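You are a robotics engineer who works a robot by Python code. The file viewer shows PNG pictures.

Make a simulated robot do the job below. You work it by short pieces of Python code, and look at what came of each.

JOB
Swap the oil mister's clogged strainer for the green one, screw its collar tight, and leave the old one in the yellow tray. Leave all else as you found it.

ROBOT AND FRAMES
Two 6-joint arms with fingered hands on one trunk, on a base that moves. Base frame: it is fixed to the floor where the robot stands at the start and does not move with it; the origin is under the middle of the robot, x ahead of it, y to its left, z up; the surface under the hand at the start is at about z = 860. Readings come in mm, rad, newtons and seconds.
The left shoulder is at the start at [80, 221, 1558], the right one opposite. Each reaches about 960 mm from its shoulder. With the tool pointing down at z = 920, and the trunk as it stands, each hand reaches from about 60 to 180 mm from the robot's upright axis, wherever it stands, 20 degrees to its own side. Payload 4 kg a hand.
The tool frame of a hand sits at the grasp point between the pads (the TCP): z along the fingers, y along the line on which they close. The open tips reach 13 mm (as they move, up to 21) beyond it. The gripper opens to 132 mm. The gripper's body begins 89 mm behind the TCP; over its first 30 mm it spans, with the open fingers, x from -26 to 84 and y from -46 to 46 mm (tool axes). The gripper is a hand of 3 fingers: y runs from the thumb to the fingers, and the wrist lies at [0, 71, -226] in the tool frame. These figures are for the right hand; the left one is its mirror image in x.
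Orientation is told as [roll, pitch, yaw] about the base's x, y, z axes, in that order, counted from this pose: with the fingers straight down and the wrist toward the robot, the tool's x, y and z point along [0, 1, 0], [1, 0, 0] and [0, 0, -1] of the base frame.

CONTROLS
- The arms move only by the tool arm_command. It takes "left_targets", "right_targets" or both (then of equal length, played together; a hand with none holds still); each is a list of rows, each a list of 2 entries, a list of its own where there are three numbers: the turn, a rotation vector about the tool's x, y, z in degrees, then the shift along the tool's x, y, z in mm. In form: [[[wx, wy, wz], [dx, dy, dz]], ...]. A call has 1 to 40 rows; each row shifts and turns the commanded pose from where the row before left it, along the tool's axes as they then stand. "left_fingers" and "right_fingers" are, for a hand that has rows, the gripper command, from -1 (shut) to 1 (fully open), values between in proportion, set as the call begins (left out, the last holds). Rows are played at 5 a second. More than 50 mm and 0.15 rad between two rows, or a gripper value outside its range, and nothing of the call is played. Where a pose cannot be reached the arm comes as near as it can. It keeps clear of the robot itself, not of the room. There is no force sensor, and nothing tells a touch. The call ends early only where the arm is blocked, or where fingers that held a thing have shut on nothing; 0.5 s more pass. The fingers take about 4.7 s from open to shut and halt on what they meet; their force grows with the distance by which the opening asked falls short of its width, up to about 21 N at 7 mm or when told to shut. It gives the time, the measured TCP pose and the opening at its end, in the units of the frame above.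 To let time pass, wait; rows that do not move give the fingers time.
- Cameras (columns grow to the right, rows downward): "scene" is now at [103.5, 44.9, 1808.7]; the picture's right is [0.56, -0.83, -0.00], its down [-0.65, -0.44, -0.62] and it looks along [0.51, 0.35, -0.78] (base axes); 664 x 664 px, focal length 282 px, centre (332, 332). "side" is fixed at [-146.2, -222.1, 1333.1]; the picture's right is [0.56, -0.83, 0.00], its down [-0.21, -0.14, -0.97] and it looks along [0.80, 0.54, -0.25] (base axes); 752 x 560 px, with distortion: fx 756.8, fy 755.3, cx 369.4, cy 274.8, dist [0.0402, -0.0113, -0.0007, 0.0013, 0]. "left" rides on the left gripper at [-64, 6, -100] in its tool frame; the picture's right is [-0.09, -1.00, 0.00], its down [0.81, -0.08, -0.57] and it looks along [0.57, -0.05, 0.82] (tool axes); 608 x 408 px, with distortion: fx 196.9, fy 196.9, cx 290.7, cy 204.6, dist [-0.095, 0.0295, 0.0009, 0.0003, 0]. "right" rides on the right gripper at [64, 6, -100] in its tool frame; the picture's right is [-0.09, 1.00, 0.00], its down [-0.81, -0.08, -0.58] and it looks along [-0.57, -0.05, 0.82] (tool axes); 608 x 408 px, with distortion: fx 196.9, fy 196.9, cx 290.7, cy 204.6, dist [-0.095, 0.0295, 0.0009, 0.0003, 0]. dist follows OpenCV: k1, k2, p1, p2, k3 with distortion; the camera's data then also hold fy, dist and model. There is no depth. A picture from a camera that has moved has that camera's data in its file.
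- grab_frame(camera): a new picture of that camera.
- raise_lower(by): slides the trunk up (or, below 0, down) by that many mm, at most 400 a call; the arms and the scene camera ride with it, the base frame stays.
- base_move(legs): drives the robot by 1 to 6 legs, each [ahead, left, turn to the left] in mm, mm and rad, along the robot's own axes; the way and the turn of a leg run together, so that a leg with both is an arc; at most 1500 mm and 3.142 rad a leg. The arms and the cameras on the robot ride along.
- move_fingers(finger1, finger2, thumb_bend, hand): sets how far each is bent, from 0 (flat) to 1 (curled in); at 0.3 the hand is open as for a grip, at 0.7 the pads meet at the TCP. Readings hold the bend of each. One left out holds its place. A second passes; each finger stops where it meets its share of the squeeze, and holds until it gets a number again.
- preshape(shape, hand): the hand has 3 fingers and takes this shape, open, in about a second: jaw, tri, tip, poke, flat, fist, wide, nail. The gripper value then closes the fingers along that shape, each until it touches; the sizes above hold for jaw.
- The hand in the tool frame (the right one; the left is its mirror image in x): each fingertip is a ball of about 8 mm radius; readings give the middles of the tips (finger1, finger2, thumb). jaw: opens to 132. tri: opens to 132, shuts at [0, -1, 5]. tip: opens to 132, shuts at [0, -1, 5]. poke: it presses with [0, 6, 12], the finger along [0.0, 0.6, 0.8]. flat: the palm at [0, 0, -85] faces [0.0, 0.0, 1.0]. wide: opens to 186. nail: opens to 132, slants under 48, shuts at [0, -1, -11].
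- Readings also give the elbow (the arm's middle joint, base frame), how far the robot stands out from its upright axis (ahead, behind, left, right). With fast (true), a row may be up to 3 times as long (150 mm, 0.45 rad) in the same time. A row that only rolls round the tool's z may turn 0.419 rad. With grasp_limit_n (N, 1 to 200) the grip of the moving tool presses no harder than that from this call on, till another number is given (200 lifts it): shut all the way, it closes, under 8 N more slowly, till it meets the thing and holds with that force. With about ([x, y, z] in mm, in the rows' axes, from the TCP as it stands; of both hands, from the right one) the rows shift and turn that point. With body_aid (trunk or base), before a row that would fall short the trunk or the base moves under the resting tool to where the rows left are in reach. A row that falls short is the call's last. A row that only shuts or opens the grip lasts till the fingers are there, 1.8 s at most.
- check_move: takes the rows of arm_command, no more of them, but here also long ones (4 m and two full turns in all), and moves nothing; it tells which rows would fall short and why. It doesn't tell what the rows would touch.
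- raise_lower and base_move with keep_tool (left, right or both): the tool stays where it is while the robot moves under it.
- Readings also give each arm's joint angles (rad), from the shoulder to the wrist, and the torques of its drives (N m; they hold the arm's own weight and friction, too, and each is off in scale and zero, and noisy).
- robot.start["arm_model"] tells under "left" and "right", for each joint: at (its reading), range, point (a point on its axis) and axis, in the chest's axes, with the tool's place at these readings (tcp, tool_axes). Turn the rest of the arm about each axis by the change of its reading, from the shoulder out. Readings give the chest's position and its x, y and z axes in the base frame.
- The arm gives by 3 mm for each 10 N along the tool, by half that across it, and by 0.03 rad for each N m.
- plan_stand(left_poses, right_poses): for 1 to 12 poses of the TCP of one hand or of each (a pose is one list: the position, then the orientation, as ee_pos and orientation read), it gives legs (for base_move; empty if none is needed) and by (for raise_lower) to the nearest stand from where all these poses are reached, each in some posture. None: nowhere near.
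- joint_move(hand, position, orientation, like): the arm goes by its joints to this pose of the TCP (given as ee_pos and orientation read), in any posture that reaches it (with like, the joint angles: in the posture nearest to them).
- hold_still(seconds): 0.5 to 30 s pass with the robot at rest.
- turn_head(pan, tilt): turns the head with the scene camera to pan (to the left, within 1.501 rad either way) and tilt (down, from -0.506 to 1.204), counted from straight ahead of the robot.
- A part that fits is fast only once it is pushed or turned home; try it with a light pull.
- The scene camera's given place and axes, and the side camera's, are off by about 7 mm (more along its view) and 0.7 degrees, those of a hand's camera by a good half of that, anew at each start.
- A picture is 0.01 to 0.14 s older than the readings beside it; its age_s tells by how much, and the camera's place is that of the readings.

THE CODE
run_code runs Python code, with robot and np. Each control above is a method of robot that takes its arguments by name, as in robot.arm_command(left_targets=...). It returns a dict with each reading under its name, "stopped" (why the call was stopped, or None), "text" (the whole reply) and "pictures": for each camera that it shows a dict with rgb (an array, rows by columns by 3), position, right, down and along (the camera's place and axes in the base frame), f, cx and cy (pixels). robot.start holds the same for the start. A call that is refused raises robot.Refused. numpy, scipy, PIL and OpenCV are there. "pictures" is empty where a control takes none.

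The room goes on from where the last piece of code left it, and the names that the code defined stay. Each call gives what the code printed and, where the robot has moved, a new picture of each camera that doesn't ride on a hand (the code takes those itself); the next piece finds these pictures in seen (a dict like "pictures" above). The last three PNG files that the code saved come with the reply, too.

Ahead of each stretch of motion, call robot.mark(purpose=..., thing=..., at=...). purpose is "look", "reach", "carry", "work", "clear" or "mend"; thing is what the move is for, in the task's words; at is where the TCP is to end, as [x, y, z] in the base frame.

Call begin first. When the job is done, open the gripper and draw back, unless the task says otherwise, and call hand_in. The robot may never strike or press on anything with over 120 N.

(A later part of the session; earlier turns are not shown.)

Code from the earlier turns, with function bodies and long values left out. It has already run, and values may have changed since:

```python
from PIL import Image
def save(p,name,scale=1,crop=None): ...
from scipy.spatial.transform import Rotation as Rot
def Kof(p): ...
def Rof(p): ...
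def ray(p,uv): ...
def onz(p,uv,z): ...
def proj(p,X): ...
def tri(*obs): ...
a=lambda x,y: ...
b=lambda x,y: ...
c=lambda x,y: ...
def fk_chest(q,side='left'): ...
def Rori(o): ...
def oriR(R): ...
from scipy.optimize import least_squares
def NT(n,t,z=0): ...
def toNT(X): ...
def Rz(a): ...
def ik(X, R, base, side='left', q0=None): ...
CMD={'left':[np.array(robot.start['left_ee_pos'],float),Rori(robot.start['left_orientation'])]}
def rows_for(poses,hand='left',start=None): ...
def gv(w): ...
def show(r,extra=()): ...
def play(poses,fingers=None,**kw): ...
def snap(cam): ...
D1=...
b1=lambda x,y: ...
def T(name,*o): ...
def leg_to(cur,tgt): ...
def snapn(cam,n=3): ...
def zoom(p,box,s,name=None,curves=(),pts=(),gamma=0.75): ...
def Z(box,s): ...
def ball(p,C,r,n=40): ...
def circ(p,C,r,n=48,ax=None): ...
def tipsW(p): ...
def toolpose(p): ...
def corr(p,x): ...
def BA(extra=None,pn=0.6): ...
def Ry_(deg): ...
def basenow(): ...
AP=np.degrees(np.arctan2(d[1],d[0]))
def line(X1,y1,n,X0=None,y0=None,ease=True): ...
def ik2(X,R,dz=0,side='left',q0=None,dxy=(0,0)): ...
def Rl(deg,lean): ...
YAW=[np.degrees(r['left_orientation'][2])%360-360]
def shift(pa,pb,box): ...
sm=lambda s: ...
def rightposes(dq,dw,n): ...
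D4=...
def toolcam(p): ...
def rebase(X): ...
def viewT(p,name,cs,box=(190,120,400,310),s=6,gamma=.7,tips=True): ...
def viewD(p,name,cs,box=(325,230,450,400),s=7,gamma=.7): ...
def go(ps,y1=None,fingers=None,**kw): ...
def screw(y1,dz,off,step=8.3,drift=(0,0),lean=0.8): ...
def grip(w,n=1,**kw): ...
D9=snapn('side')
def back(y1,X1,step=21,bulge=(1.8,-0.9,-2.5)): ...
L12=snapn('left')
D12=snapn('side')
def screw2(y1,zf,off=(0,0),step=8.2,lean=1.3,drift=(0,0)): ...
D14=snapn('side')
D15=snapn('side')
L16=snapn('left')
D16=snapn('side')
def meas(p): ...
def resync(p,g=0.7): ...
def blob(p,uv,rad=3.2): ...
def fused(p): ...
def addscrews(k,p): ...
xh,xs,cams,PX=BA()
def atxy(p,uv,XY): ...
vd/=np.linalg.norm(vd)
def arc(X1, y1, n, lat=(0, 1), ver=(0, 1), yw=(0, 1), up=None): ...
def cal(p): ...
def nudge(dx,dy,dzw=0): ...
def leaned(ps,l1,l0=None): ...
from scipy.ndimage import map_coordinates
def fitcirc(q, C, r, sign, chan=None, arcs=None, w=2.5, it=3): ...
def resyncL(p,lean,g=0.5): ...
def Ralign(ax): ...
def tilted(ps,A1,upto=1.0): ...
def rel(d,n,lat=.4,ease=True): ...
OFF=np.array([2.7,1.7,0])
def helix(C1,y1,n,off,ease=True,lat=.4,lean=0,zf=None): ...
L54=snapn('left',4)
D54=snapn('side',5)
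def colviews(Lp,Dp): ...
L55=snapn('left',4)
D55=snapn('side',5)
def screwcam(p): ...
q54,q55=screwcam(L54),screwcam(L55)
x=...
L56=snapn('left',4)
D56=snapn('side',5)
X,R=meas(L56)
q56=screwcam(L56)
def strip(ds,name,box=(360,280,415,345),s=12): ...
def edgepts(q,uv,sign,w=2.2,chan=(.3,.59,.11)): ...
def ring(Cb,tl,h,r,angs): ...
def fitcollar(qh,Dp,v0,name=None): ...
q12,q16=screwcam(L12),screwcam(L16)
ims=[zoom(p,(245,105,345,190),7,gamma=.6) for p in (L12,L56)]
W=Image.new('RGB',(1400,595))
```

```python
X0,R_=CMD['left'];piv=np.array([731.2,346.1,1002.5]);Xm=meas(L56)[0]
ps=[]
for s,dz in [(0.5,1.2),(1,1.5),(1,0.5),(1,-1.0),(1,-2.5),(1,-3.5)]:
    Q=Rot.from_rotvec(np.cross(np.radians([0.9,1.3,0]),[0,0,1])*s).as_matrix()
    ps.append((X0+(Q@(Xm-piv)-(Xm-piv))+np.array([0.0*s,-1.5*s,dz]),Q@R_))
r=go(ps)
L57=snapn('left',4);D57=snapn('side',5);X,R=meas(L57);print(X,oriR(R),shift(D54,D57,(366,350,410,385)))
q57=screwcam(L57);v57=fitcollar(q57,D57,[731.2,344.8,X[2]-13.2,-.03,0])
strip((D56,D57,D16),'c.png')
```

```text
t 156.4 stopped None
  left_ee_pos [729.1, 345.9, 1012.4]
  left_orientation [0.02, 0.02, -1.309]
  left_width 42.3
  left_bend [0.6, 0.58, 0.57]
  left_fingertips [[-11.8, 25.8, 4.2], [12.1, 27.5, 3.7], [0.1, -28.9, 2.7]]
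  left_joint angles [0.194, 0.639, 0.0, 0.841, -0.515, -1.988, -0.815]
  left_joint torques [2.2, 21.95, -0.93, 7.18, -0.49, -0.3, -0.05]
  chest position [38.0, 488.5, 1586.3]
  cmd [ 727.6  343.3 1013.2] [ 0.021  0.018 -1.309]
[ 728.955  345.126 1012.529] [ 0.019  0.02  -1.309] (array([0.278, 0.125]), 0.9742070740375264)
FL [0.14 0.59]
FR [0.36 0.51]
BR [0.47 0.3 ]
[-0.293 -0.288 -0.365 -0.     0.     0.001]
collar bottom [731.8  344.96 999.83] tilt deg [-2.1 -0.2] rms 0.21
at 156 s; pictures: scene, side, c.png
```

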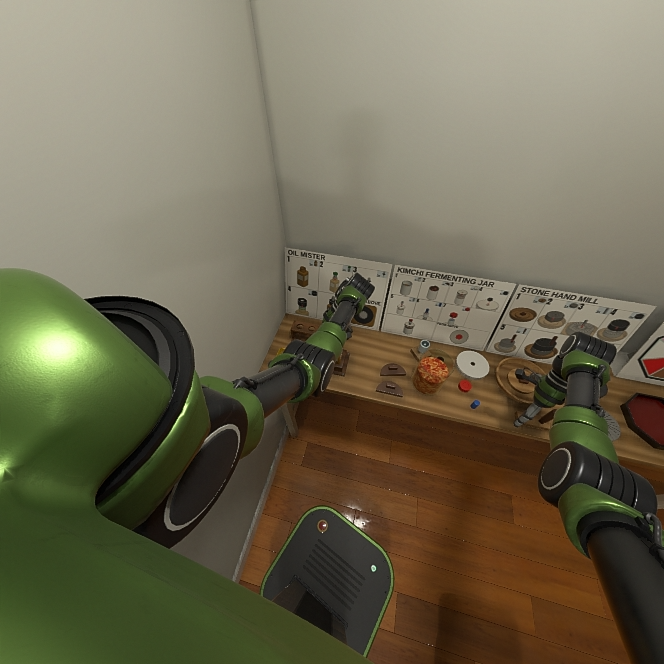

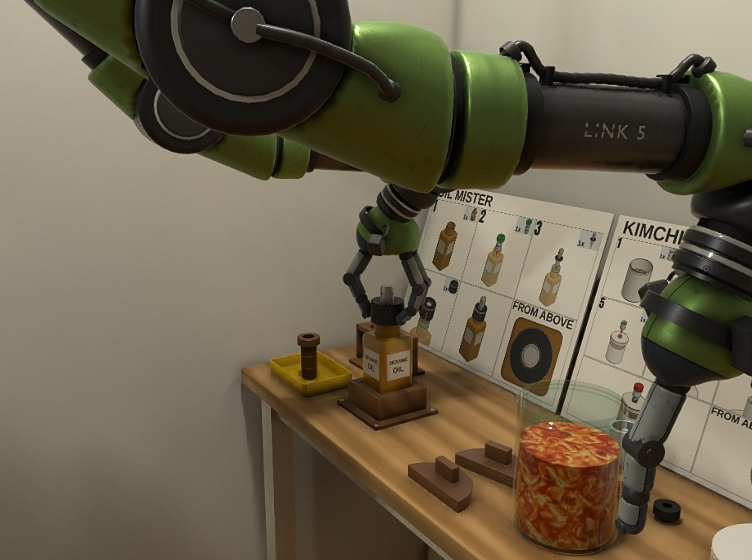

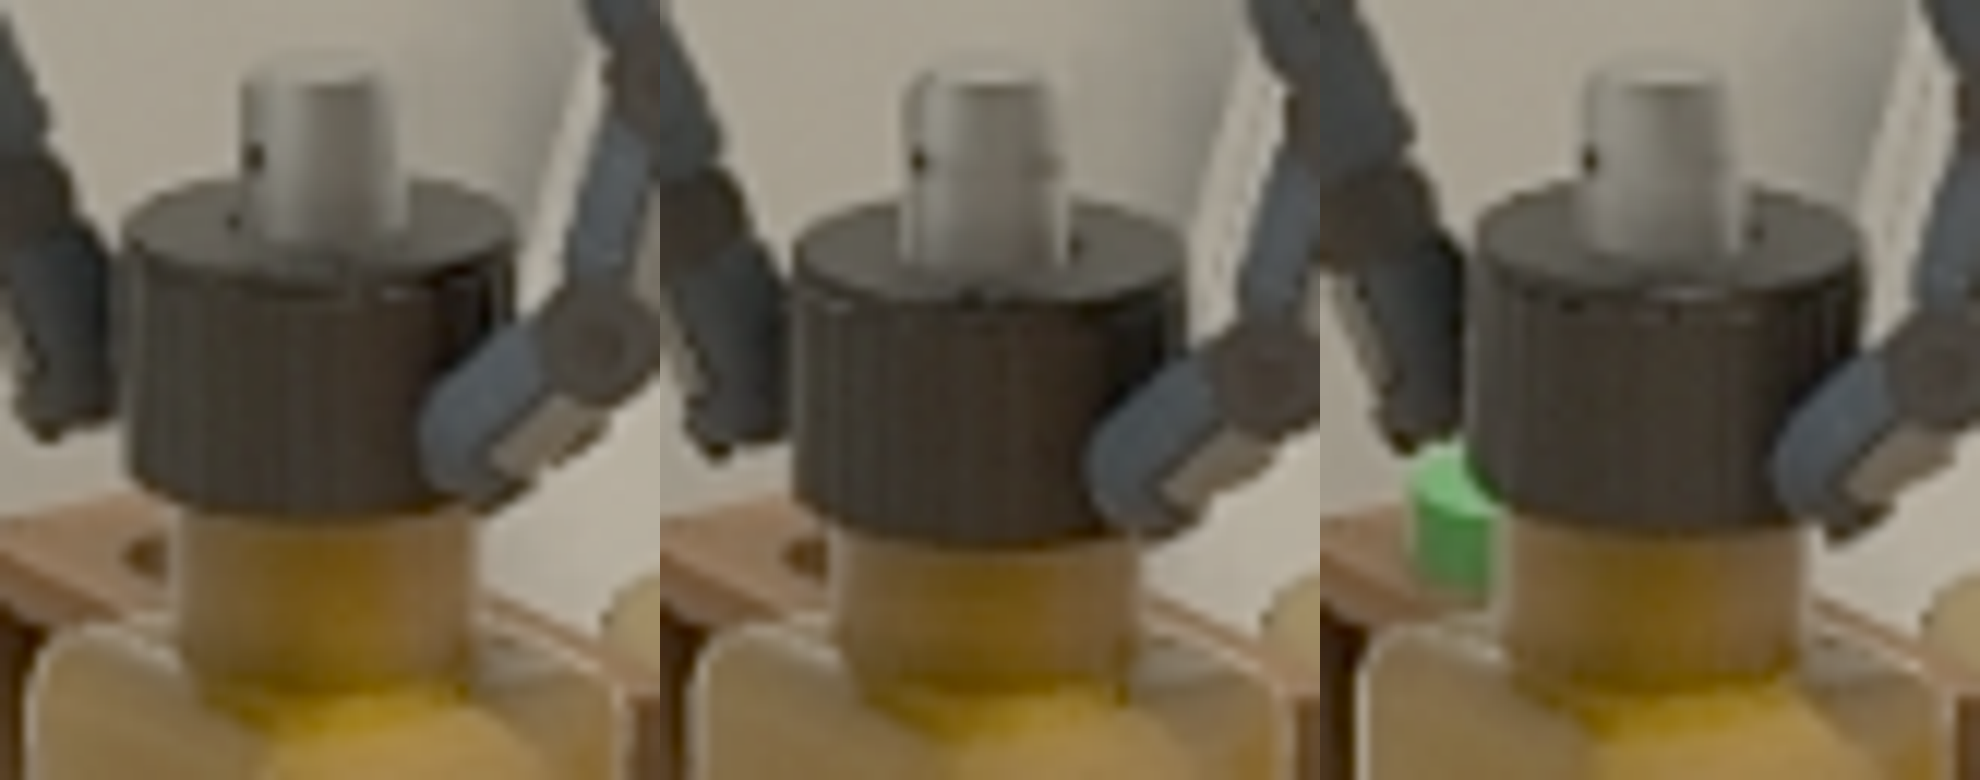

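```python
def turn(dy,offw,zf,n,drift=(0,0),pre=()):
    X0,R_=CMD['left'];offw=np.array([*offw,0.]);out=[(X0+[0,0,z],R_) for z in pre];z0=pre[-1] if len(pre) else 0
    for k in range(1,n+1):
        Q=Rz(np.radians(dy*k/n));out.append((X0+offw-Q@offw+np.array([*(np.array(drift)*k/n),z0+zf(k/n)]),Q@R_))
    return out
robot.mark(purpose='work',thing="oil mister's collar",at=[731,345,1007])
y1=AP-166;dy=y1-YAW[0]
r=go(turn(dy,(3.1,0.0),lambda s:-1.2*s,15,drift=(-0.5,0.3),pre=(-1.7,-3.4,-4.8)),y1)
L58=snapn('left',4);D58=snapn('side',5);X,R=meas(L58);print(X,oriR(R),shift(D54,D58,(366,350,410,385)))
strip((D15,D58,D4),'c.png');viewT(L58,'a.png',[([3.2,0.6,-16.8],23.5)])
```

```text
t 160.5 stopped None
  left_ee_pos [733.4, 348.6, 1008.6]
  left_orientation [0.018, 0.02, 2.916]
  left_width 42.3
  left_bend [0.6, 0.58, 0.57]
  left_fingertips [[-11.8, 25.8, 4.2], [12.1, 27.5, 3.7], [0.1, -28.9, 2.7]]
  left_joint angles [0.272, 0.241, 0.0, 1.447, -0.194, -0.991, -2.817]
  left_joint torques [1.21, 13.91, -1.08, 7.19, -0.01, 0.07, -0.03]
  chest position [36.8, 489.1, 1586.6]
  cmd [ 731.7  346.4 1007.2] [0.021 0.018 2.913]
[ 732.587  348.25  1008.841] [0.019 0.02  2.915] (array([-0.126, -0.109]), 0.9715343528308662)
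at 161 s; pictures: scene, side, c.png, a.png
```

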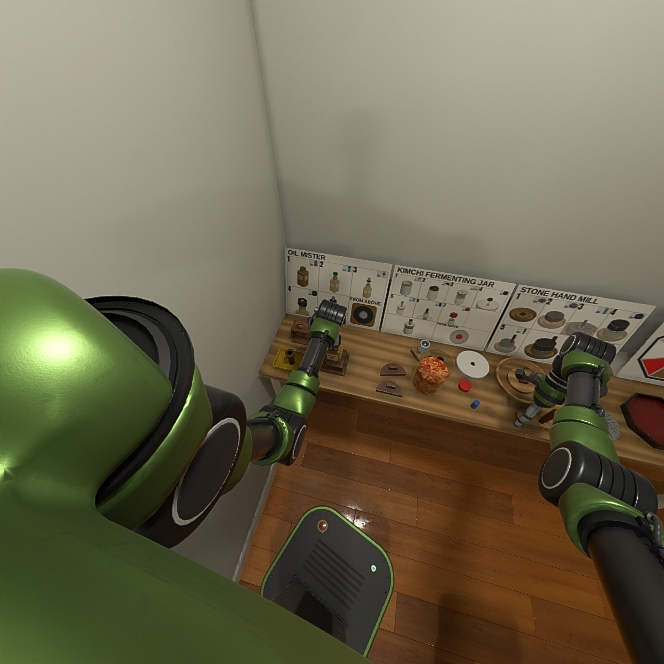

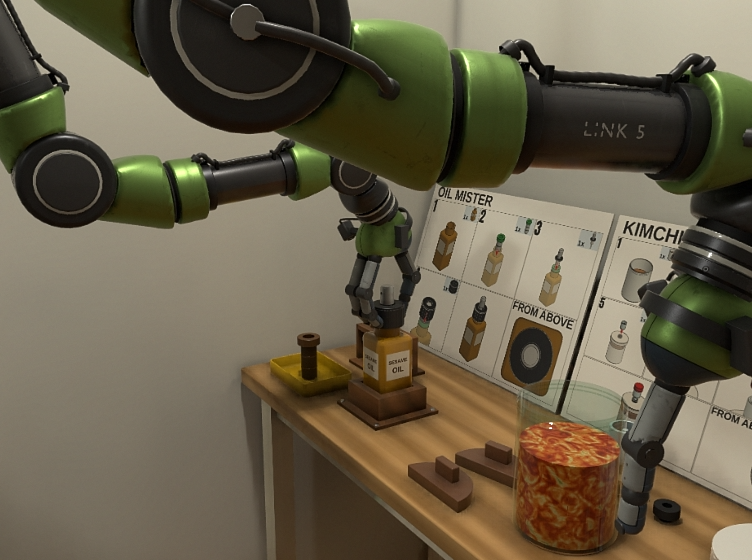

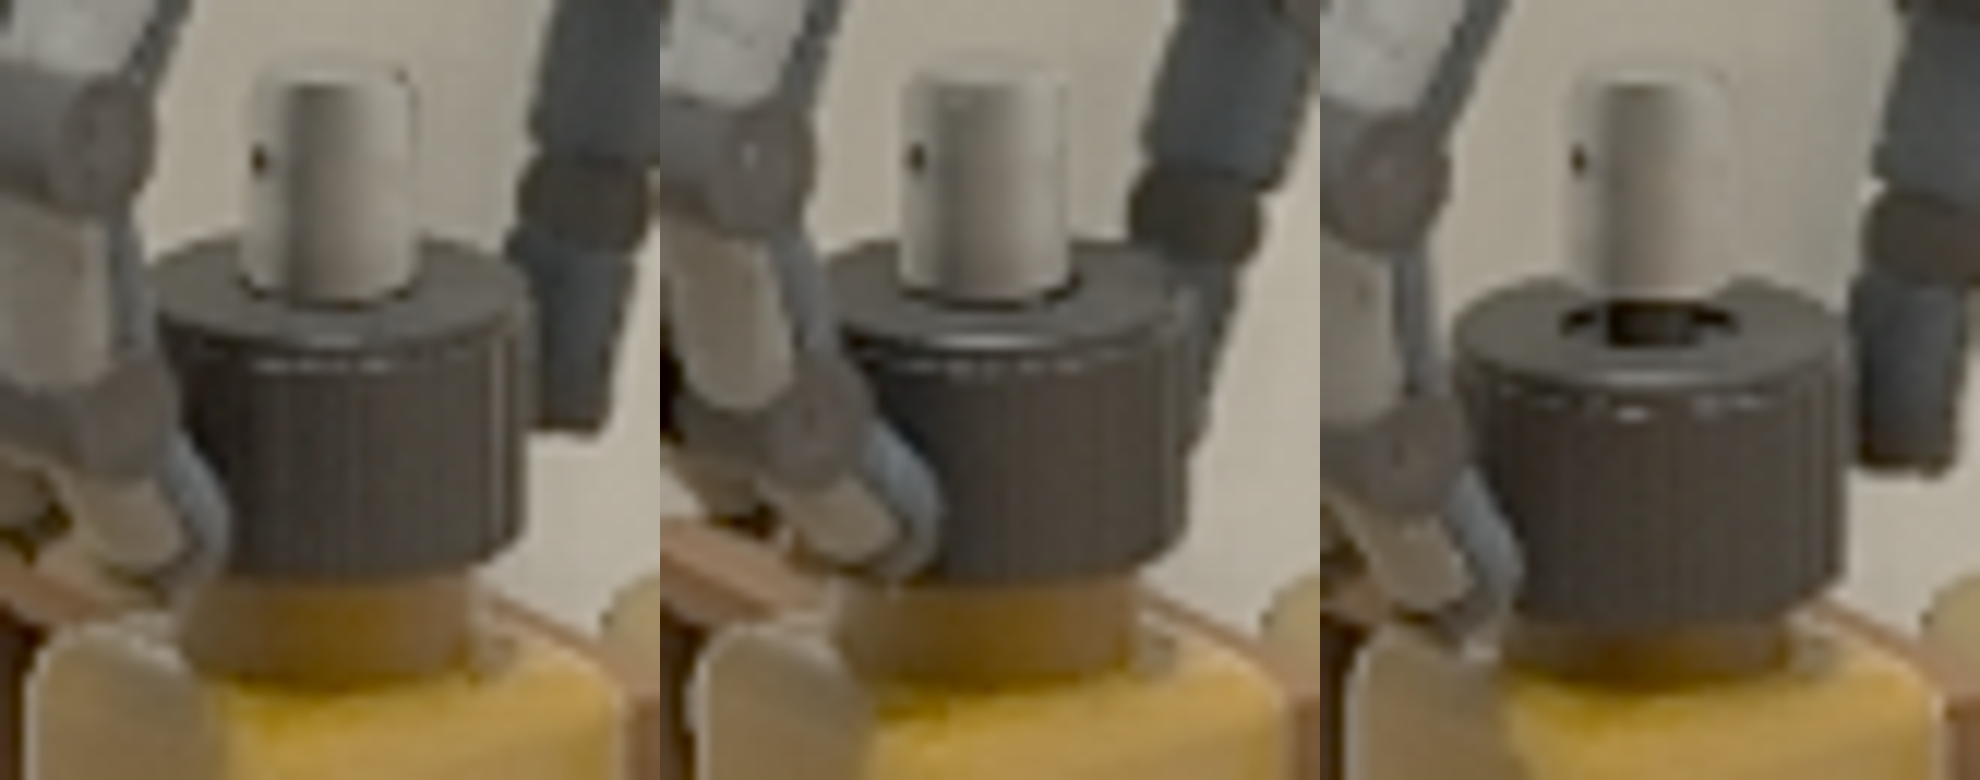

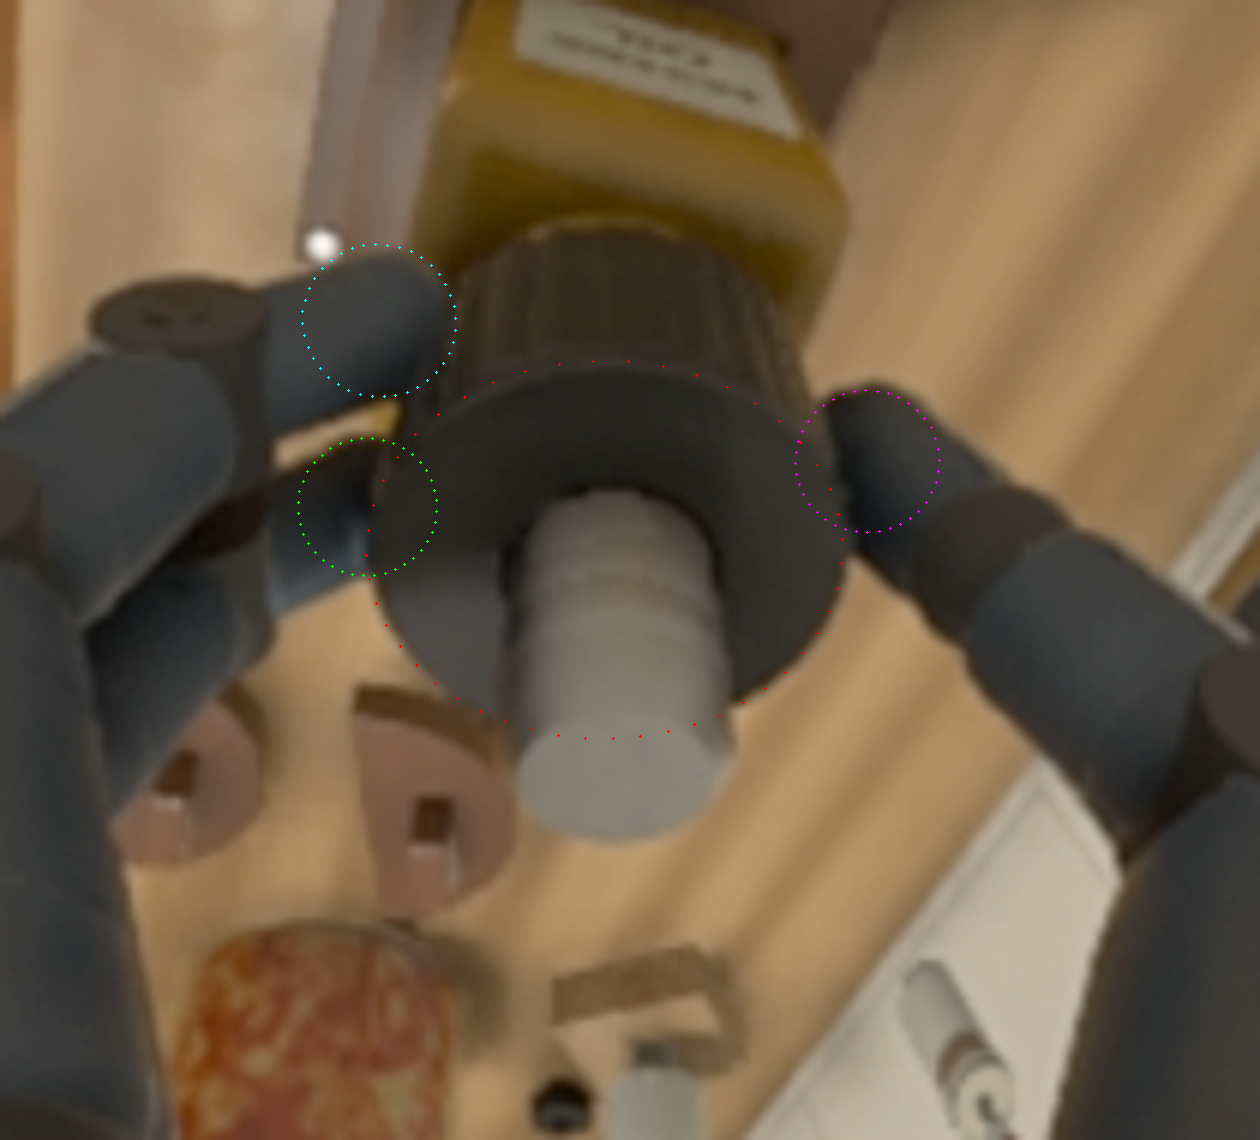

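```python
grip(60)
L59=snapn('left',2);D59=snapn('side',4);resync(L59,1.0);print(CMD['left'][0])
def back2(y1,X1,step=16,bulge=(1.8,-0.9,-4)):
    X0=CMD['left'][0];y0=YAW[0];sg=np.sign(y1-y0);ys=[y0+7*sg]+list(np.linspace(y0+7*sg,y1,int(np.ceil((abs(y1-y0)-7)/step))+1)[1:]);out=[]
    for k,y in enumerate(ys):
        out.append((X0+(np.array(X1)-X0)*min(1,(k+1)/3)+np.array(bulge)*sm((100-abs(y-AP))/60),Ry_(y)))
    return out
r=go(back2(AP+163,[731.3,345.3,1008]),AP+163)
L60=snapn('left',3);D60=snapn('side',4);X,R=meas(L60);print(X,oriR(R))
def colT(p,ztop):
    X,R=meas(p);return fitcirc(toolcam(p),[0,0,X[2]-ztop],23.6,1,arcs=np.r_[np.arange(38,75,4),-np.arange(38,75,4)],w=3)
viewT(L60,'a.png',[([0,0,X[2]-1024.6],23.5),([0,0,X[2]-994.8],23.7)]);strip((D14,D60,D1),'c.png')
print(shift(D14,D60,(378,322,398,334)))
```

```text
t 161.7 stopped None
  left_ee_pos [732.2, 347.7, 1007.0]
  left_orientation [0.021, 0.018, 2.915]
  left_width 60.0
  left_bend [0.52, 0.52, 0.52]
  left_fingertips [[-12.1, 37.6, 4.7], [11.7, 36.7, 5.1], [0.4, -39.1, 4.2]]
  left_joint angles [0.272, 0.239, 0.0, 1.447, -0.19, -0.991, -2.817]
  left_joint torques [1.57, 15.37, -0.8, 8.68, -0.34, 0.46, -0.05]
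  chest position [37.0, 488.8, 1586.6]
[ 732.643  347.5   1007.002]
t 166.7 stopped None
  left_ee_pos [731.1, 344.3, 1007.5]
  left_orientation [-0.003, 0.001, 2.374]
  left_width 60.7
  left_bend [0.52, 0.52, 0.52]
  left_fingertips [[-12.1, 37.6, 4.7], [12.1, 38.6, 5.8], [0.4, -39.1, 4.2]]
  left_joint angles [0.337, 0.255, 0.0, 1.433, 0.25, -1.025, 2.747]
  left_joint torques [1.1, 15.49, -1.13, 8.79, -0.15, 0.58, -0.04]
  chest position [37.1, 488.7, 1586.6]
  cmd [ 731.3  345.3 1008. ] [0.    0.    2.372]
[ 730.623  344.899 1007.857] [-0.002  0.002  2.373]
(array([-0.339,  0.216]), 0.99014410034737)
at 167 s; pictures: scene, side, a.png, c.png
```

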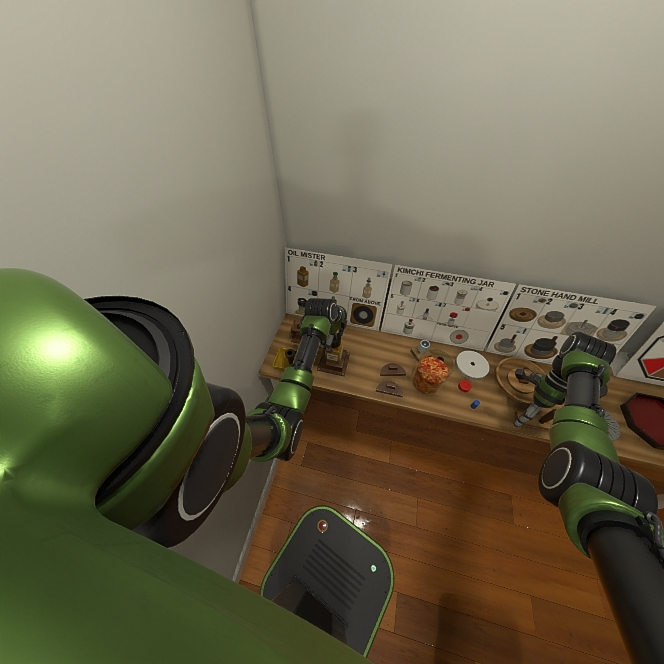

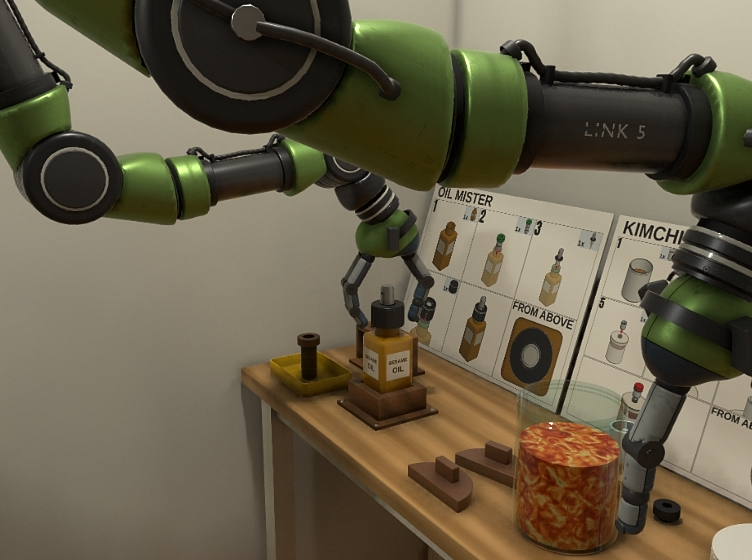

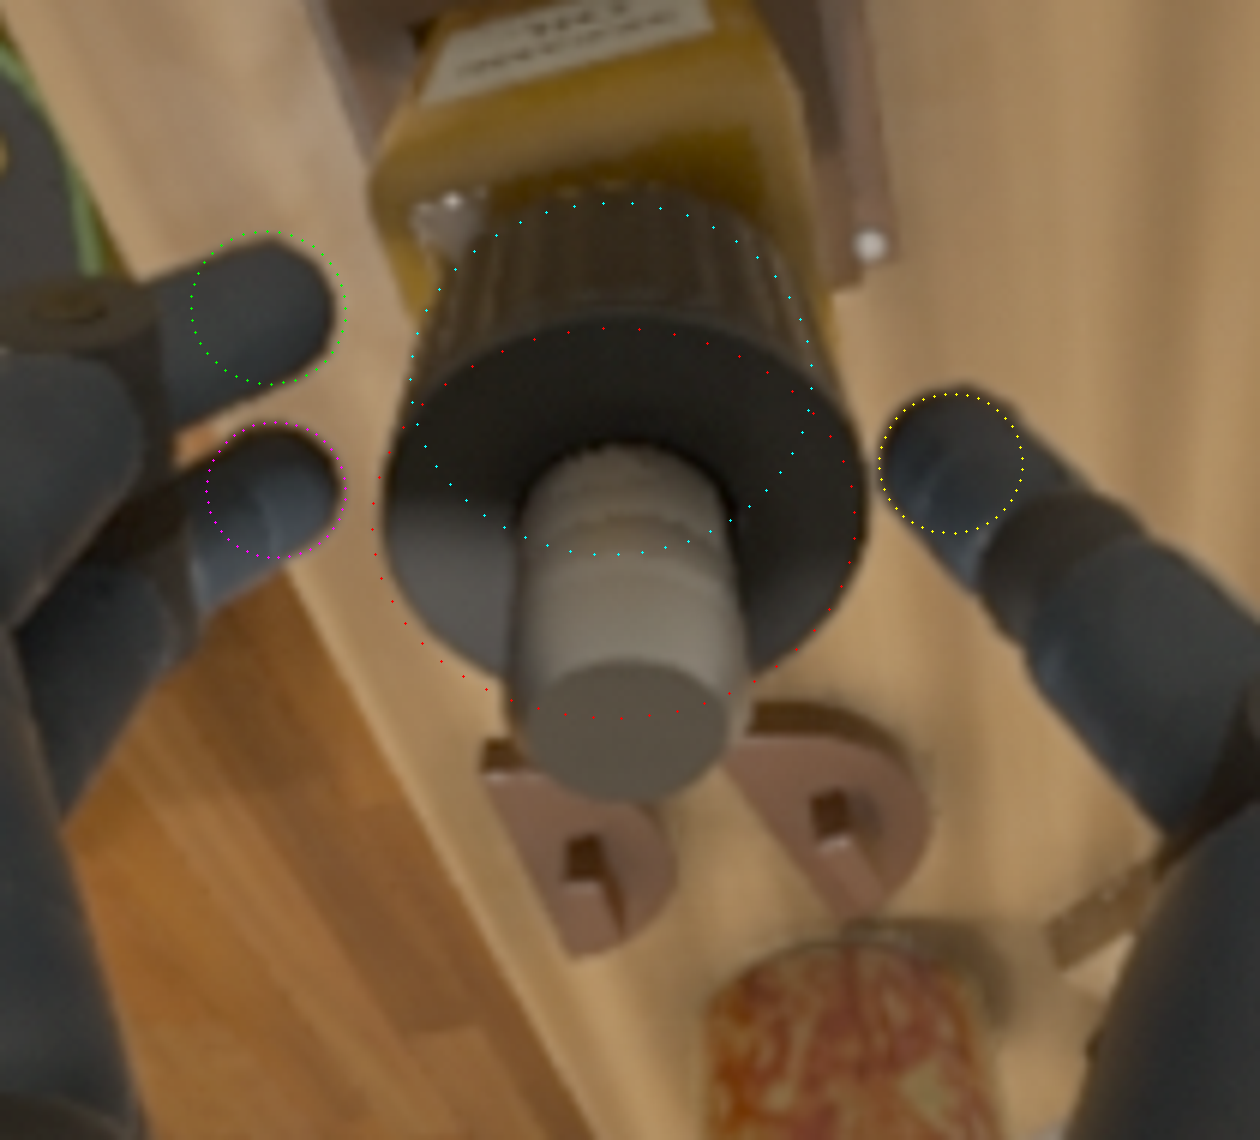

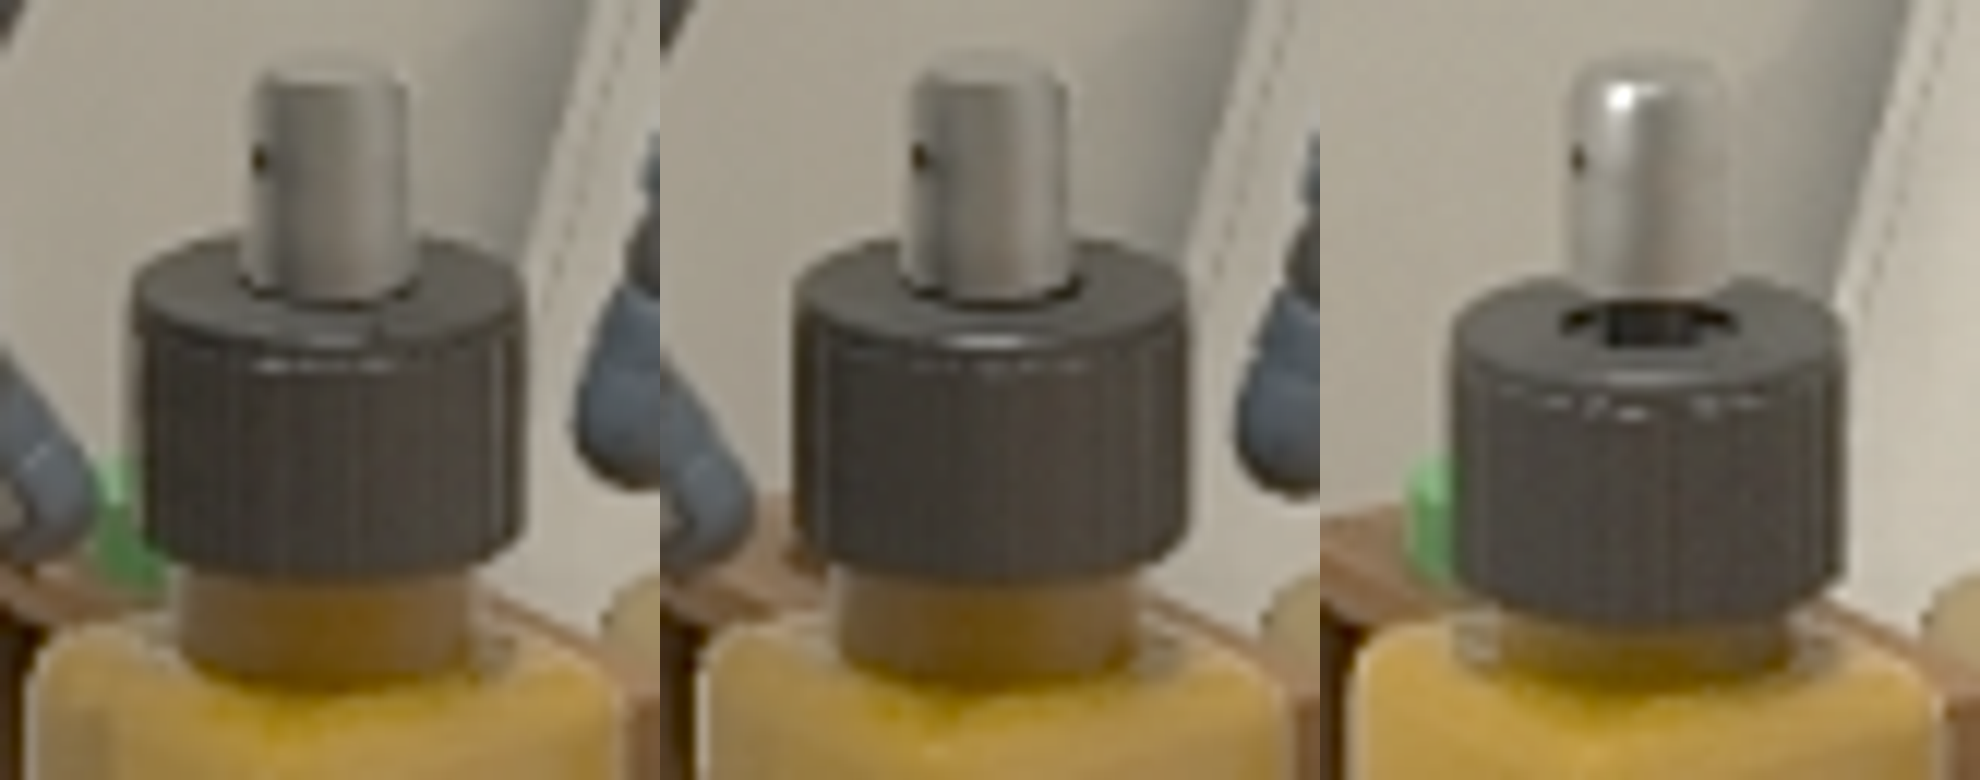

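```python
print(CMD['left'],YAW,AP)
print(meas(L60))
```

```text
[array([ 731.3,  345.3, 1008. ]), array([[-0.696, -0.718,  0.   ],
       [-0.718,  0.696,  0.   ],
       [ 0.   ,  0.   , -1.   ]])] [np.float64(135.9053219857672)] -27.094678014232805
(array([ 730.623,  344.899, 1007.857]), array([[-0.695, -0.719,  0.003],
       [-0.719,  0.695, -0.   ],
       [-0.002, -0.002, -1.   ]]))
at 167 s; pictures: none, as the robot has not moved
```

```python
robot.mark(purpose='work',thing="oil mister's collar",at=[732,345.3,1005])
resync(L60,.5)
r=play([(nudge(-1.4,-0.8,-0.3),Ry_(YAW[0]))]*7,-1)
L61=snapn('left');D61=snapn('side')
print(r['left_joint_torques'] if 'left_joint_torques' in r else [k for k in r])
print(meas(L61)); print(L61['tips'])
viewT(L61,'a.png',[])
strip((D61,D60,D1),'c.png')
print(shift(D60,D61,(378,322,398,334)),shift(D60,D61,(366,350,410,385)))
ps=screw2(AP-164,lambda k,n:-2.8*k/n,lean=1.0)
print(len(ps),robot.check_move(left_targets=rows_for(ps))['text'])
```

```text
t 168.5 stopped None
  left_ee_pos [733.0, 345.9, 1007.4]
  left_orientation [-0.005, 0.0, 2.372]
  left_width 40.2
  left_bend [0.58, 0.58, 0.57]
  left_fingertips [[-11.7, 27.9, 4.5], [11.5, 27.7, 5.7], [-0.5, -28.7, 2.7]]
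  left_joint angles [0.34, 0.258, 0.0, 1.426, 0.253, -1.026, 2.742]
  left_joint torques [2.12, 16.22, -0.96, 8.88, -0.11, 0.41, -0.1]
  chest position [37.3, 488.7, 1586.6]
  cmd [ 732.2  345.3 1007.6] [0.    0.    2.373]
['stopped', 'text', 'time_s', 'left_ee_pos', 'left_orientation', 'left_width', 'left_shape', 'left_bend', 'left_fingertips', 'left_joint angles', 'left_joint torques', 'left_elbow', 'right_ee_pos', 'right_orientation', 'right_width', 'right_shape', 'right_bend', 'right_fingertips', 'right_joint angles', 'right_joint torques', 'right_elbow', "left joints allow a turn about the tool's z of", 'trunk travel left (down, up)', 'robot x, y, heading', 'stands out', 'chest position', 'chest axes', 'head pan, tilt', 'pictures']
(array([ 732.206,  346.144, 1006.936]), array([[-0.697, -0.717,  0.003],
       [-0.717,  0.697,  0.002],
       [-0.004, -0.   , -1.   ]]))
[[-11.7  27.9   4.5]
 [ 11.5  27.7   5.7]
 [ -0.5 -28.7   2.7]]
(array([-0.655, -0.109]), 0.9894051684689835) (array([-0.704, -0.188]), 0.988512416635818)
40 every row is in reach
left fingertips at the last pose, as now bent (base frame): [[707.0, 363.0, 998.0], [703.0, 339.0, 998.0], [760.0, 340.0, 1000.0]]
at 169 s; pictures: scene, side, a.png, c.png
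```

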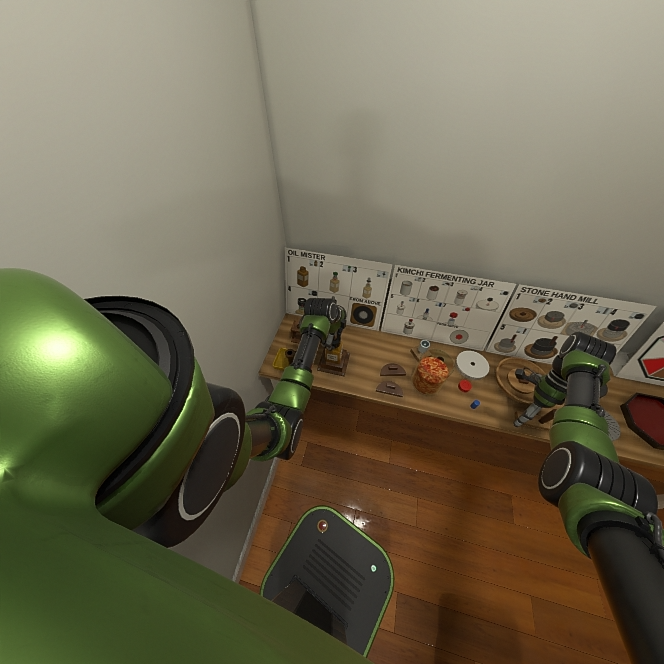

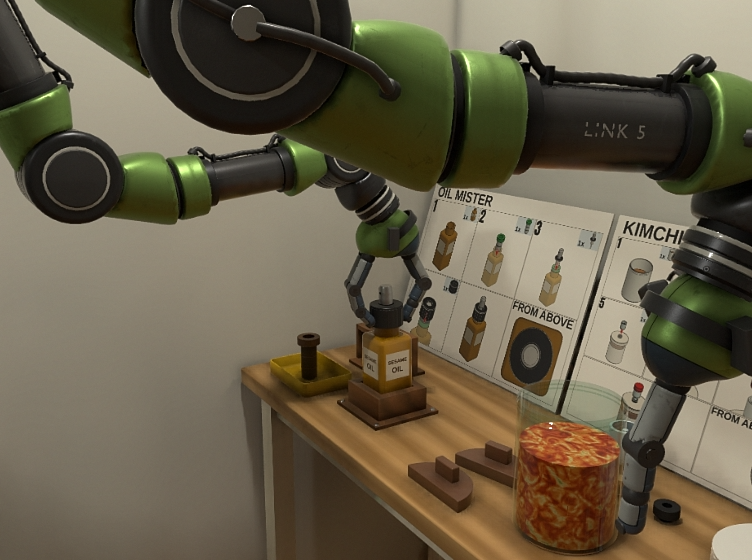

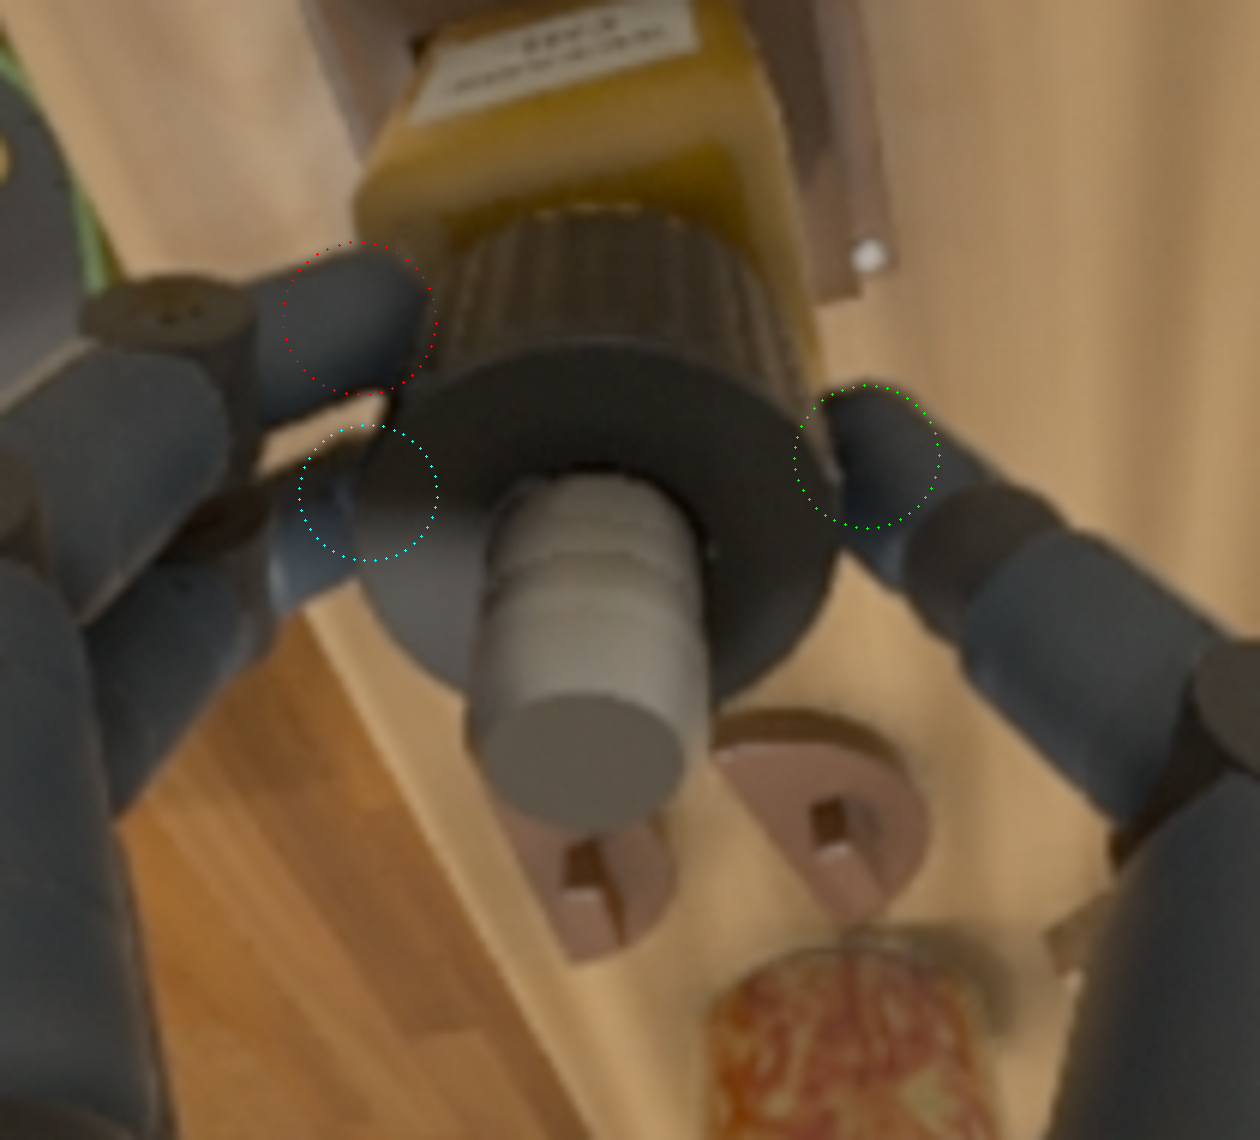

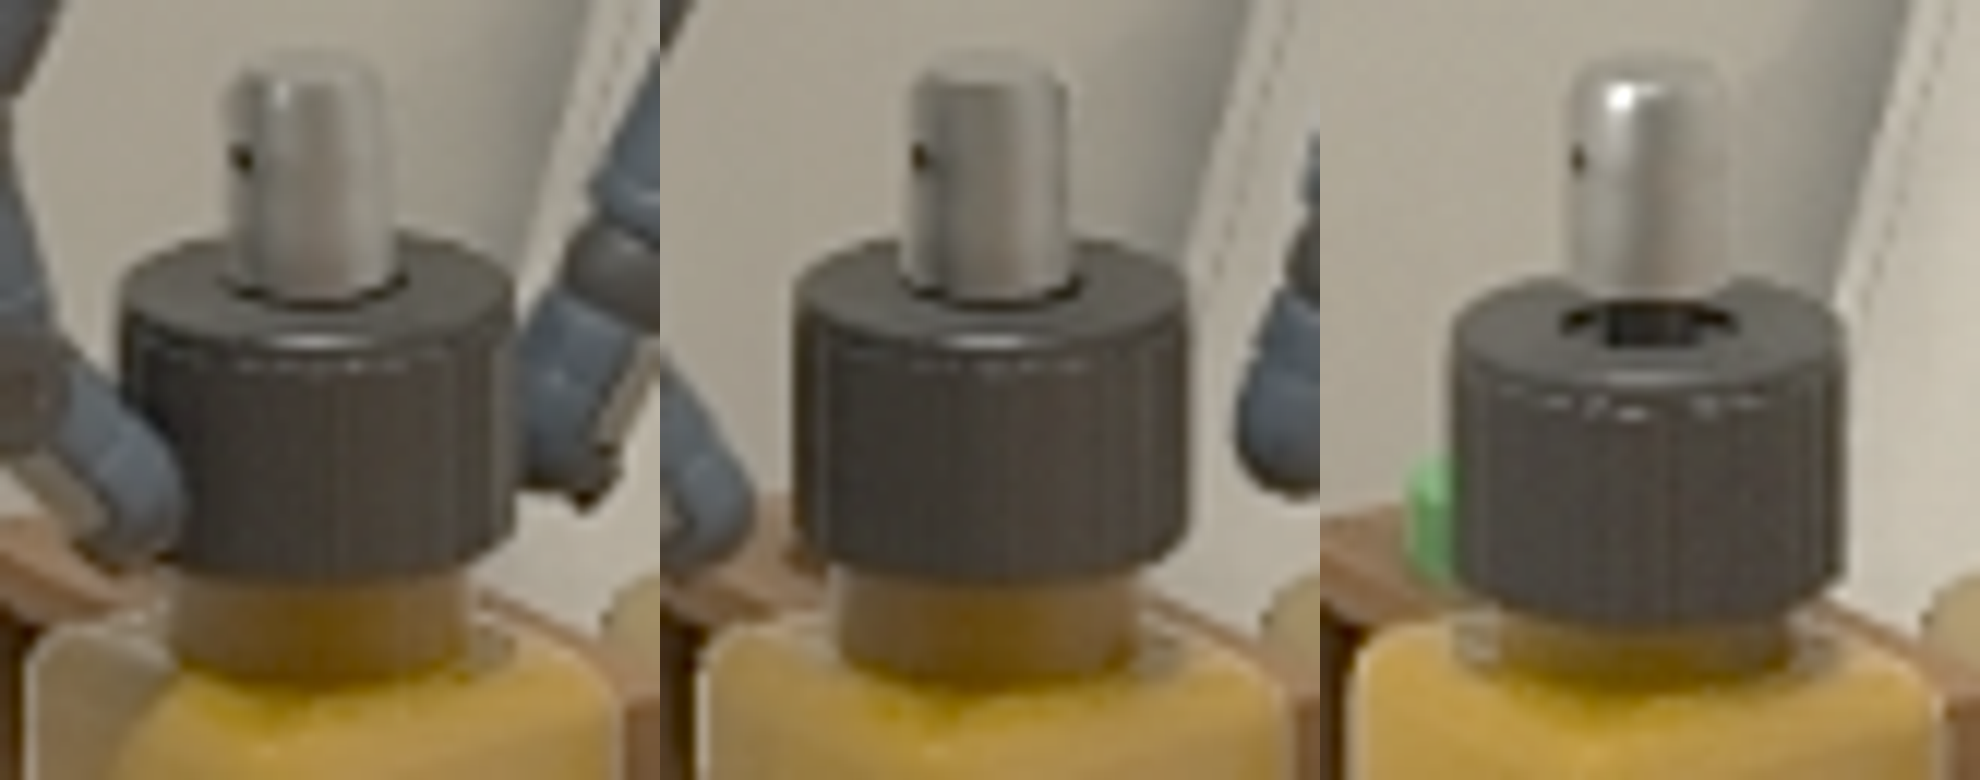

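```python
ps=screw2(AP-164,lambda k,n:-2.8*k/n,lean=1.0,drift=(0.1,-0.3))
r=go(ps,AP-164)
L62=snapn('left');D62=snapn('side')
print(meas(L62)); print(L62['tips'])
viewT(L62,'a.png',[])
strip((D62,D61,D1),'c.png')
for nm,D in (('D60',D60),('D1',D1),('D4',D4),('D9',D9)):
    print(nm,shift(D,D62,(378,322,398,334)),shift(D,D62,(366,350,410,385)))
```

```text
t 177.1 stopped None
  left_ee_pos [731.9, 346.8, 1003.3]
  left_orientation [-0.001, -0.002, 2.947]
  left_width 40.9
  left_bend [0.59, 0.59, 0.57]
  left_fingertips [[-12.0, 26.4, 4.5], [11.9, 26.8, 4.8], [0.7, -29.2, 3.7]]
  left_joint angles [0.257, 0.26, 0.0, 1.412, -0.239, -1.012, -2.768]
  left_joint torques [2.02, 14.14, -1.12, 7.39, -0.2, 0.31, -0.16]
  chest position [36.8, 488.8, 1586.6]
  cmd [ 732.3  345.  1004.8] [0.    0.    2.948]
(array([ 731.623,  346.581, 1003.406]), array([[-0.195, -0.981, -0.001],
       [-0.981,  0.195,  0.001],
       [-0.001,  0.002, -1.   ]]))
[[-12.   26.4   4.5]
 [ 11.9  26.8   4.8]
 [  0.7 -29.2   3.7]]
Traceback (most recent call last):
  File "code74", line 8, in <module>
    print(nm,shift(D,D62,(378,322,398,334)),shift(D,D62,(366,350,410,385)))
             ~~~~~^^^^^^^^^^^^^^^^^^^^^^^^^
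  File "code16", line 5, in shift
    cc,W=cv2.findTransformECC(g(pa)[box[1]:box[3],box[0]:box[2]],g(pb),W,cv2.MOTION_TRANSLATION,(3,200,1e-6),None,1)
         ~~~~~~~~~~~~~~~~~~~~^^^^^^^^^^^^^^^^^^^^^^^^^^^^^^^^^^^^^^^^^^^^^^^^^^^^^^^^^^^^^^^^^^^^^^^^^^^^^^^^^^^^^^^
cv2.error: OpenCV(4.12.0) /io/opencv/modules/video/src/ecc.cpp:589: error: (-7:Iterations do not converge) The algorithm stopped before its convergence. The correlation is going to be minimized. Images may be uncorrelated or non-overlapped in function 'findTransformECC'
at 177 s; pictures: scene, side, a.png, c.png
```

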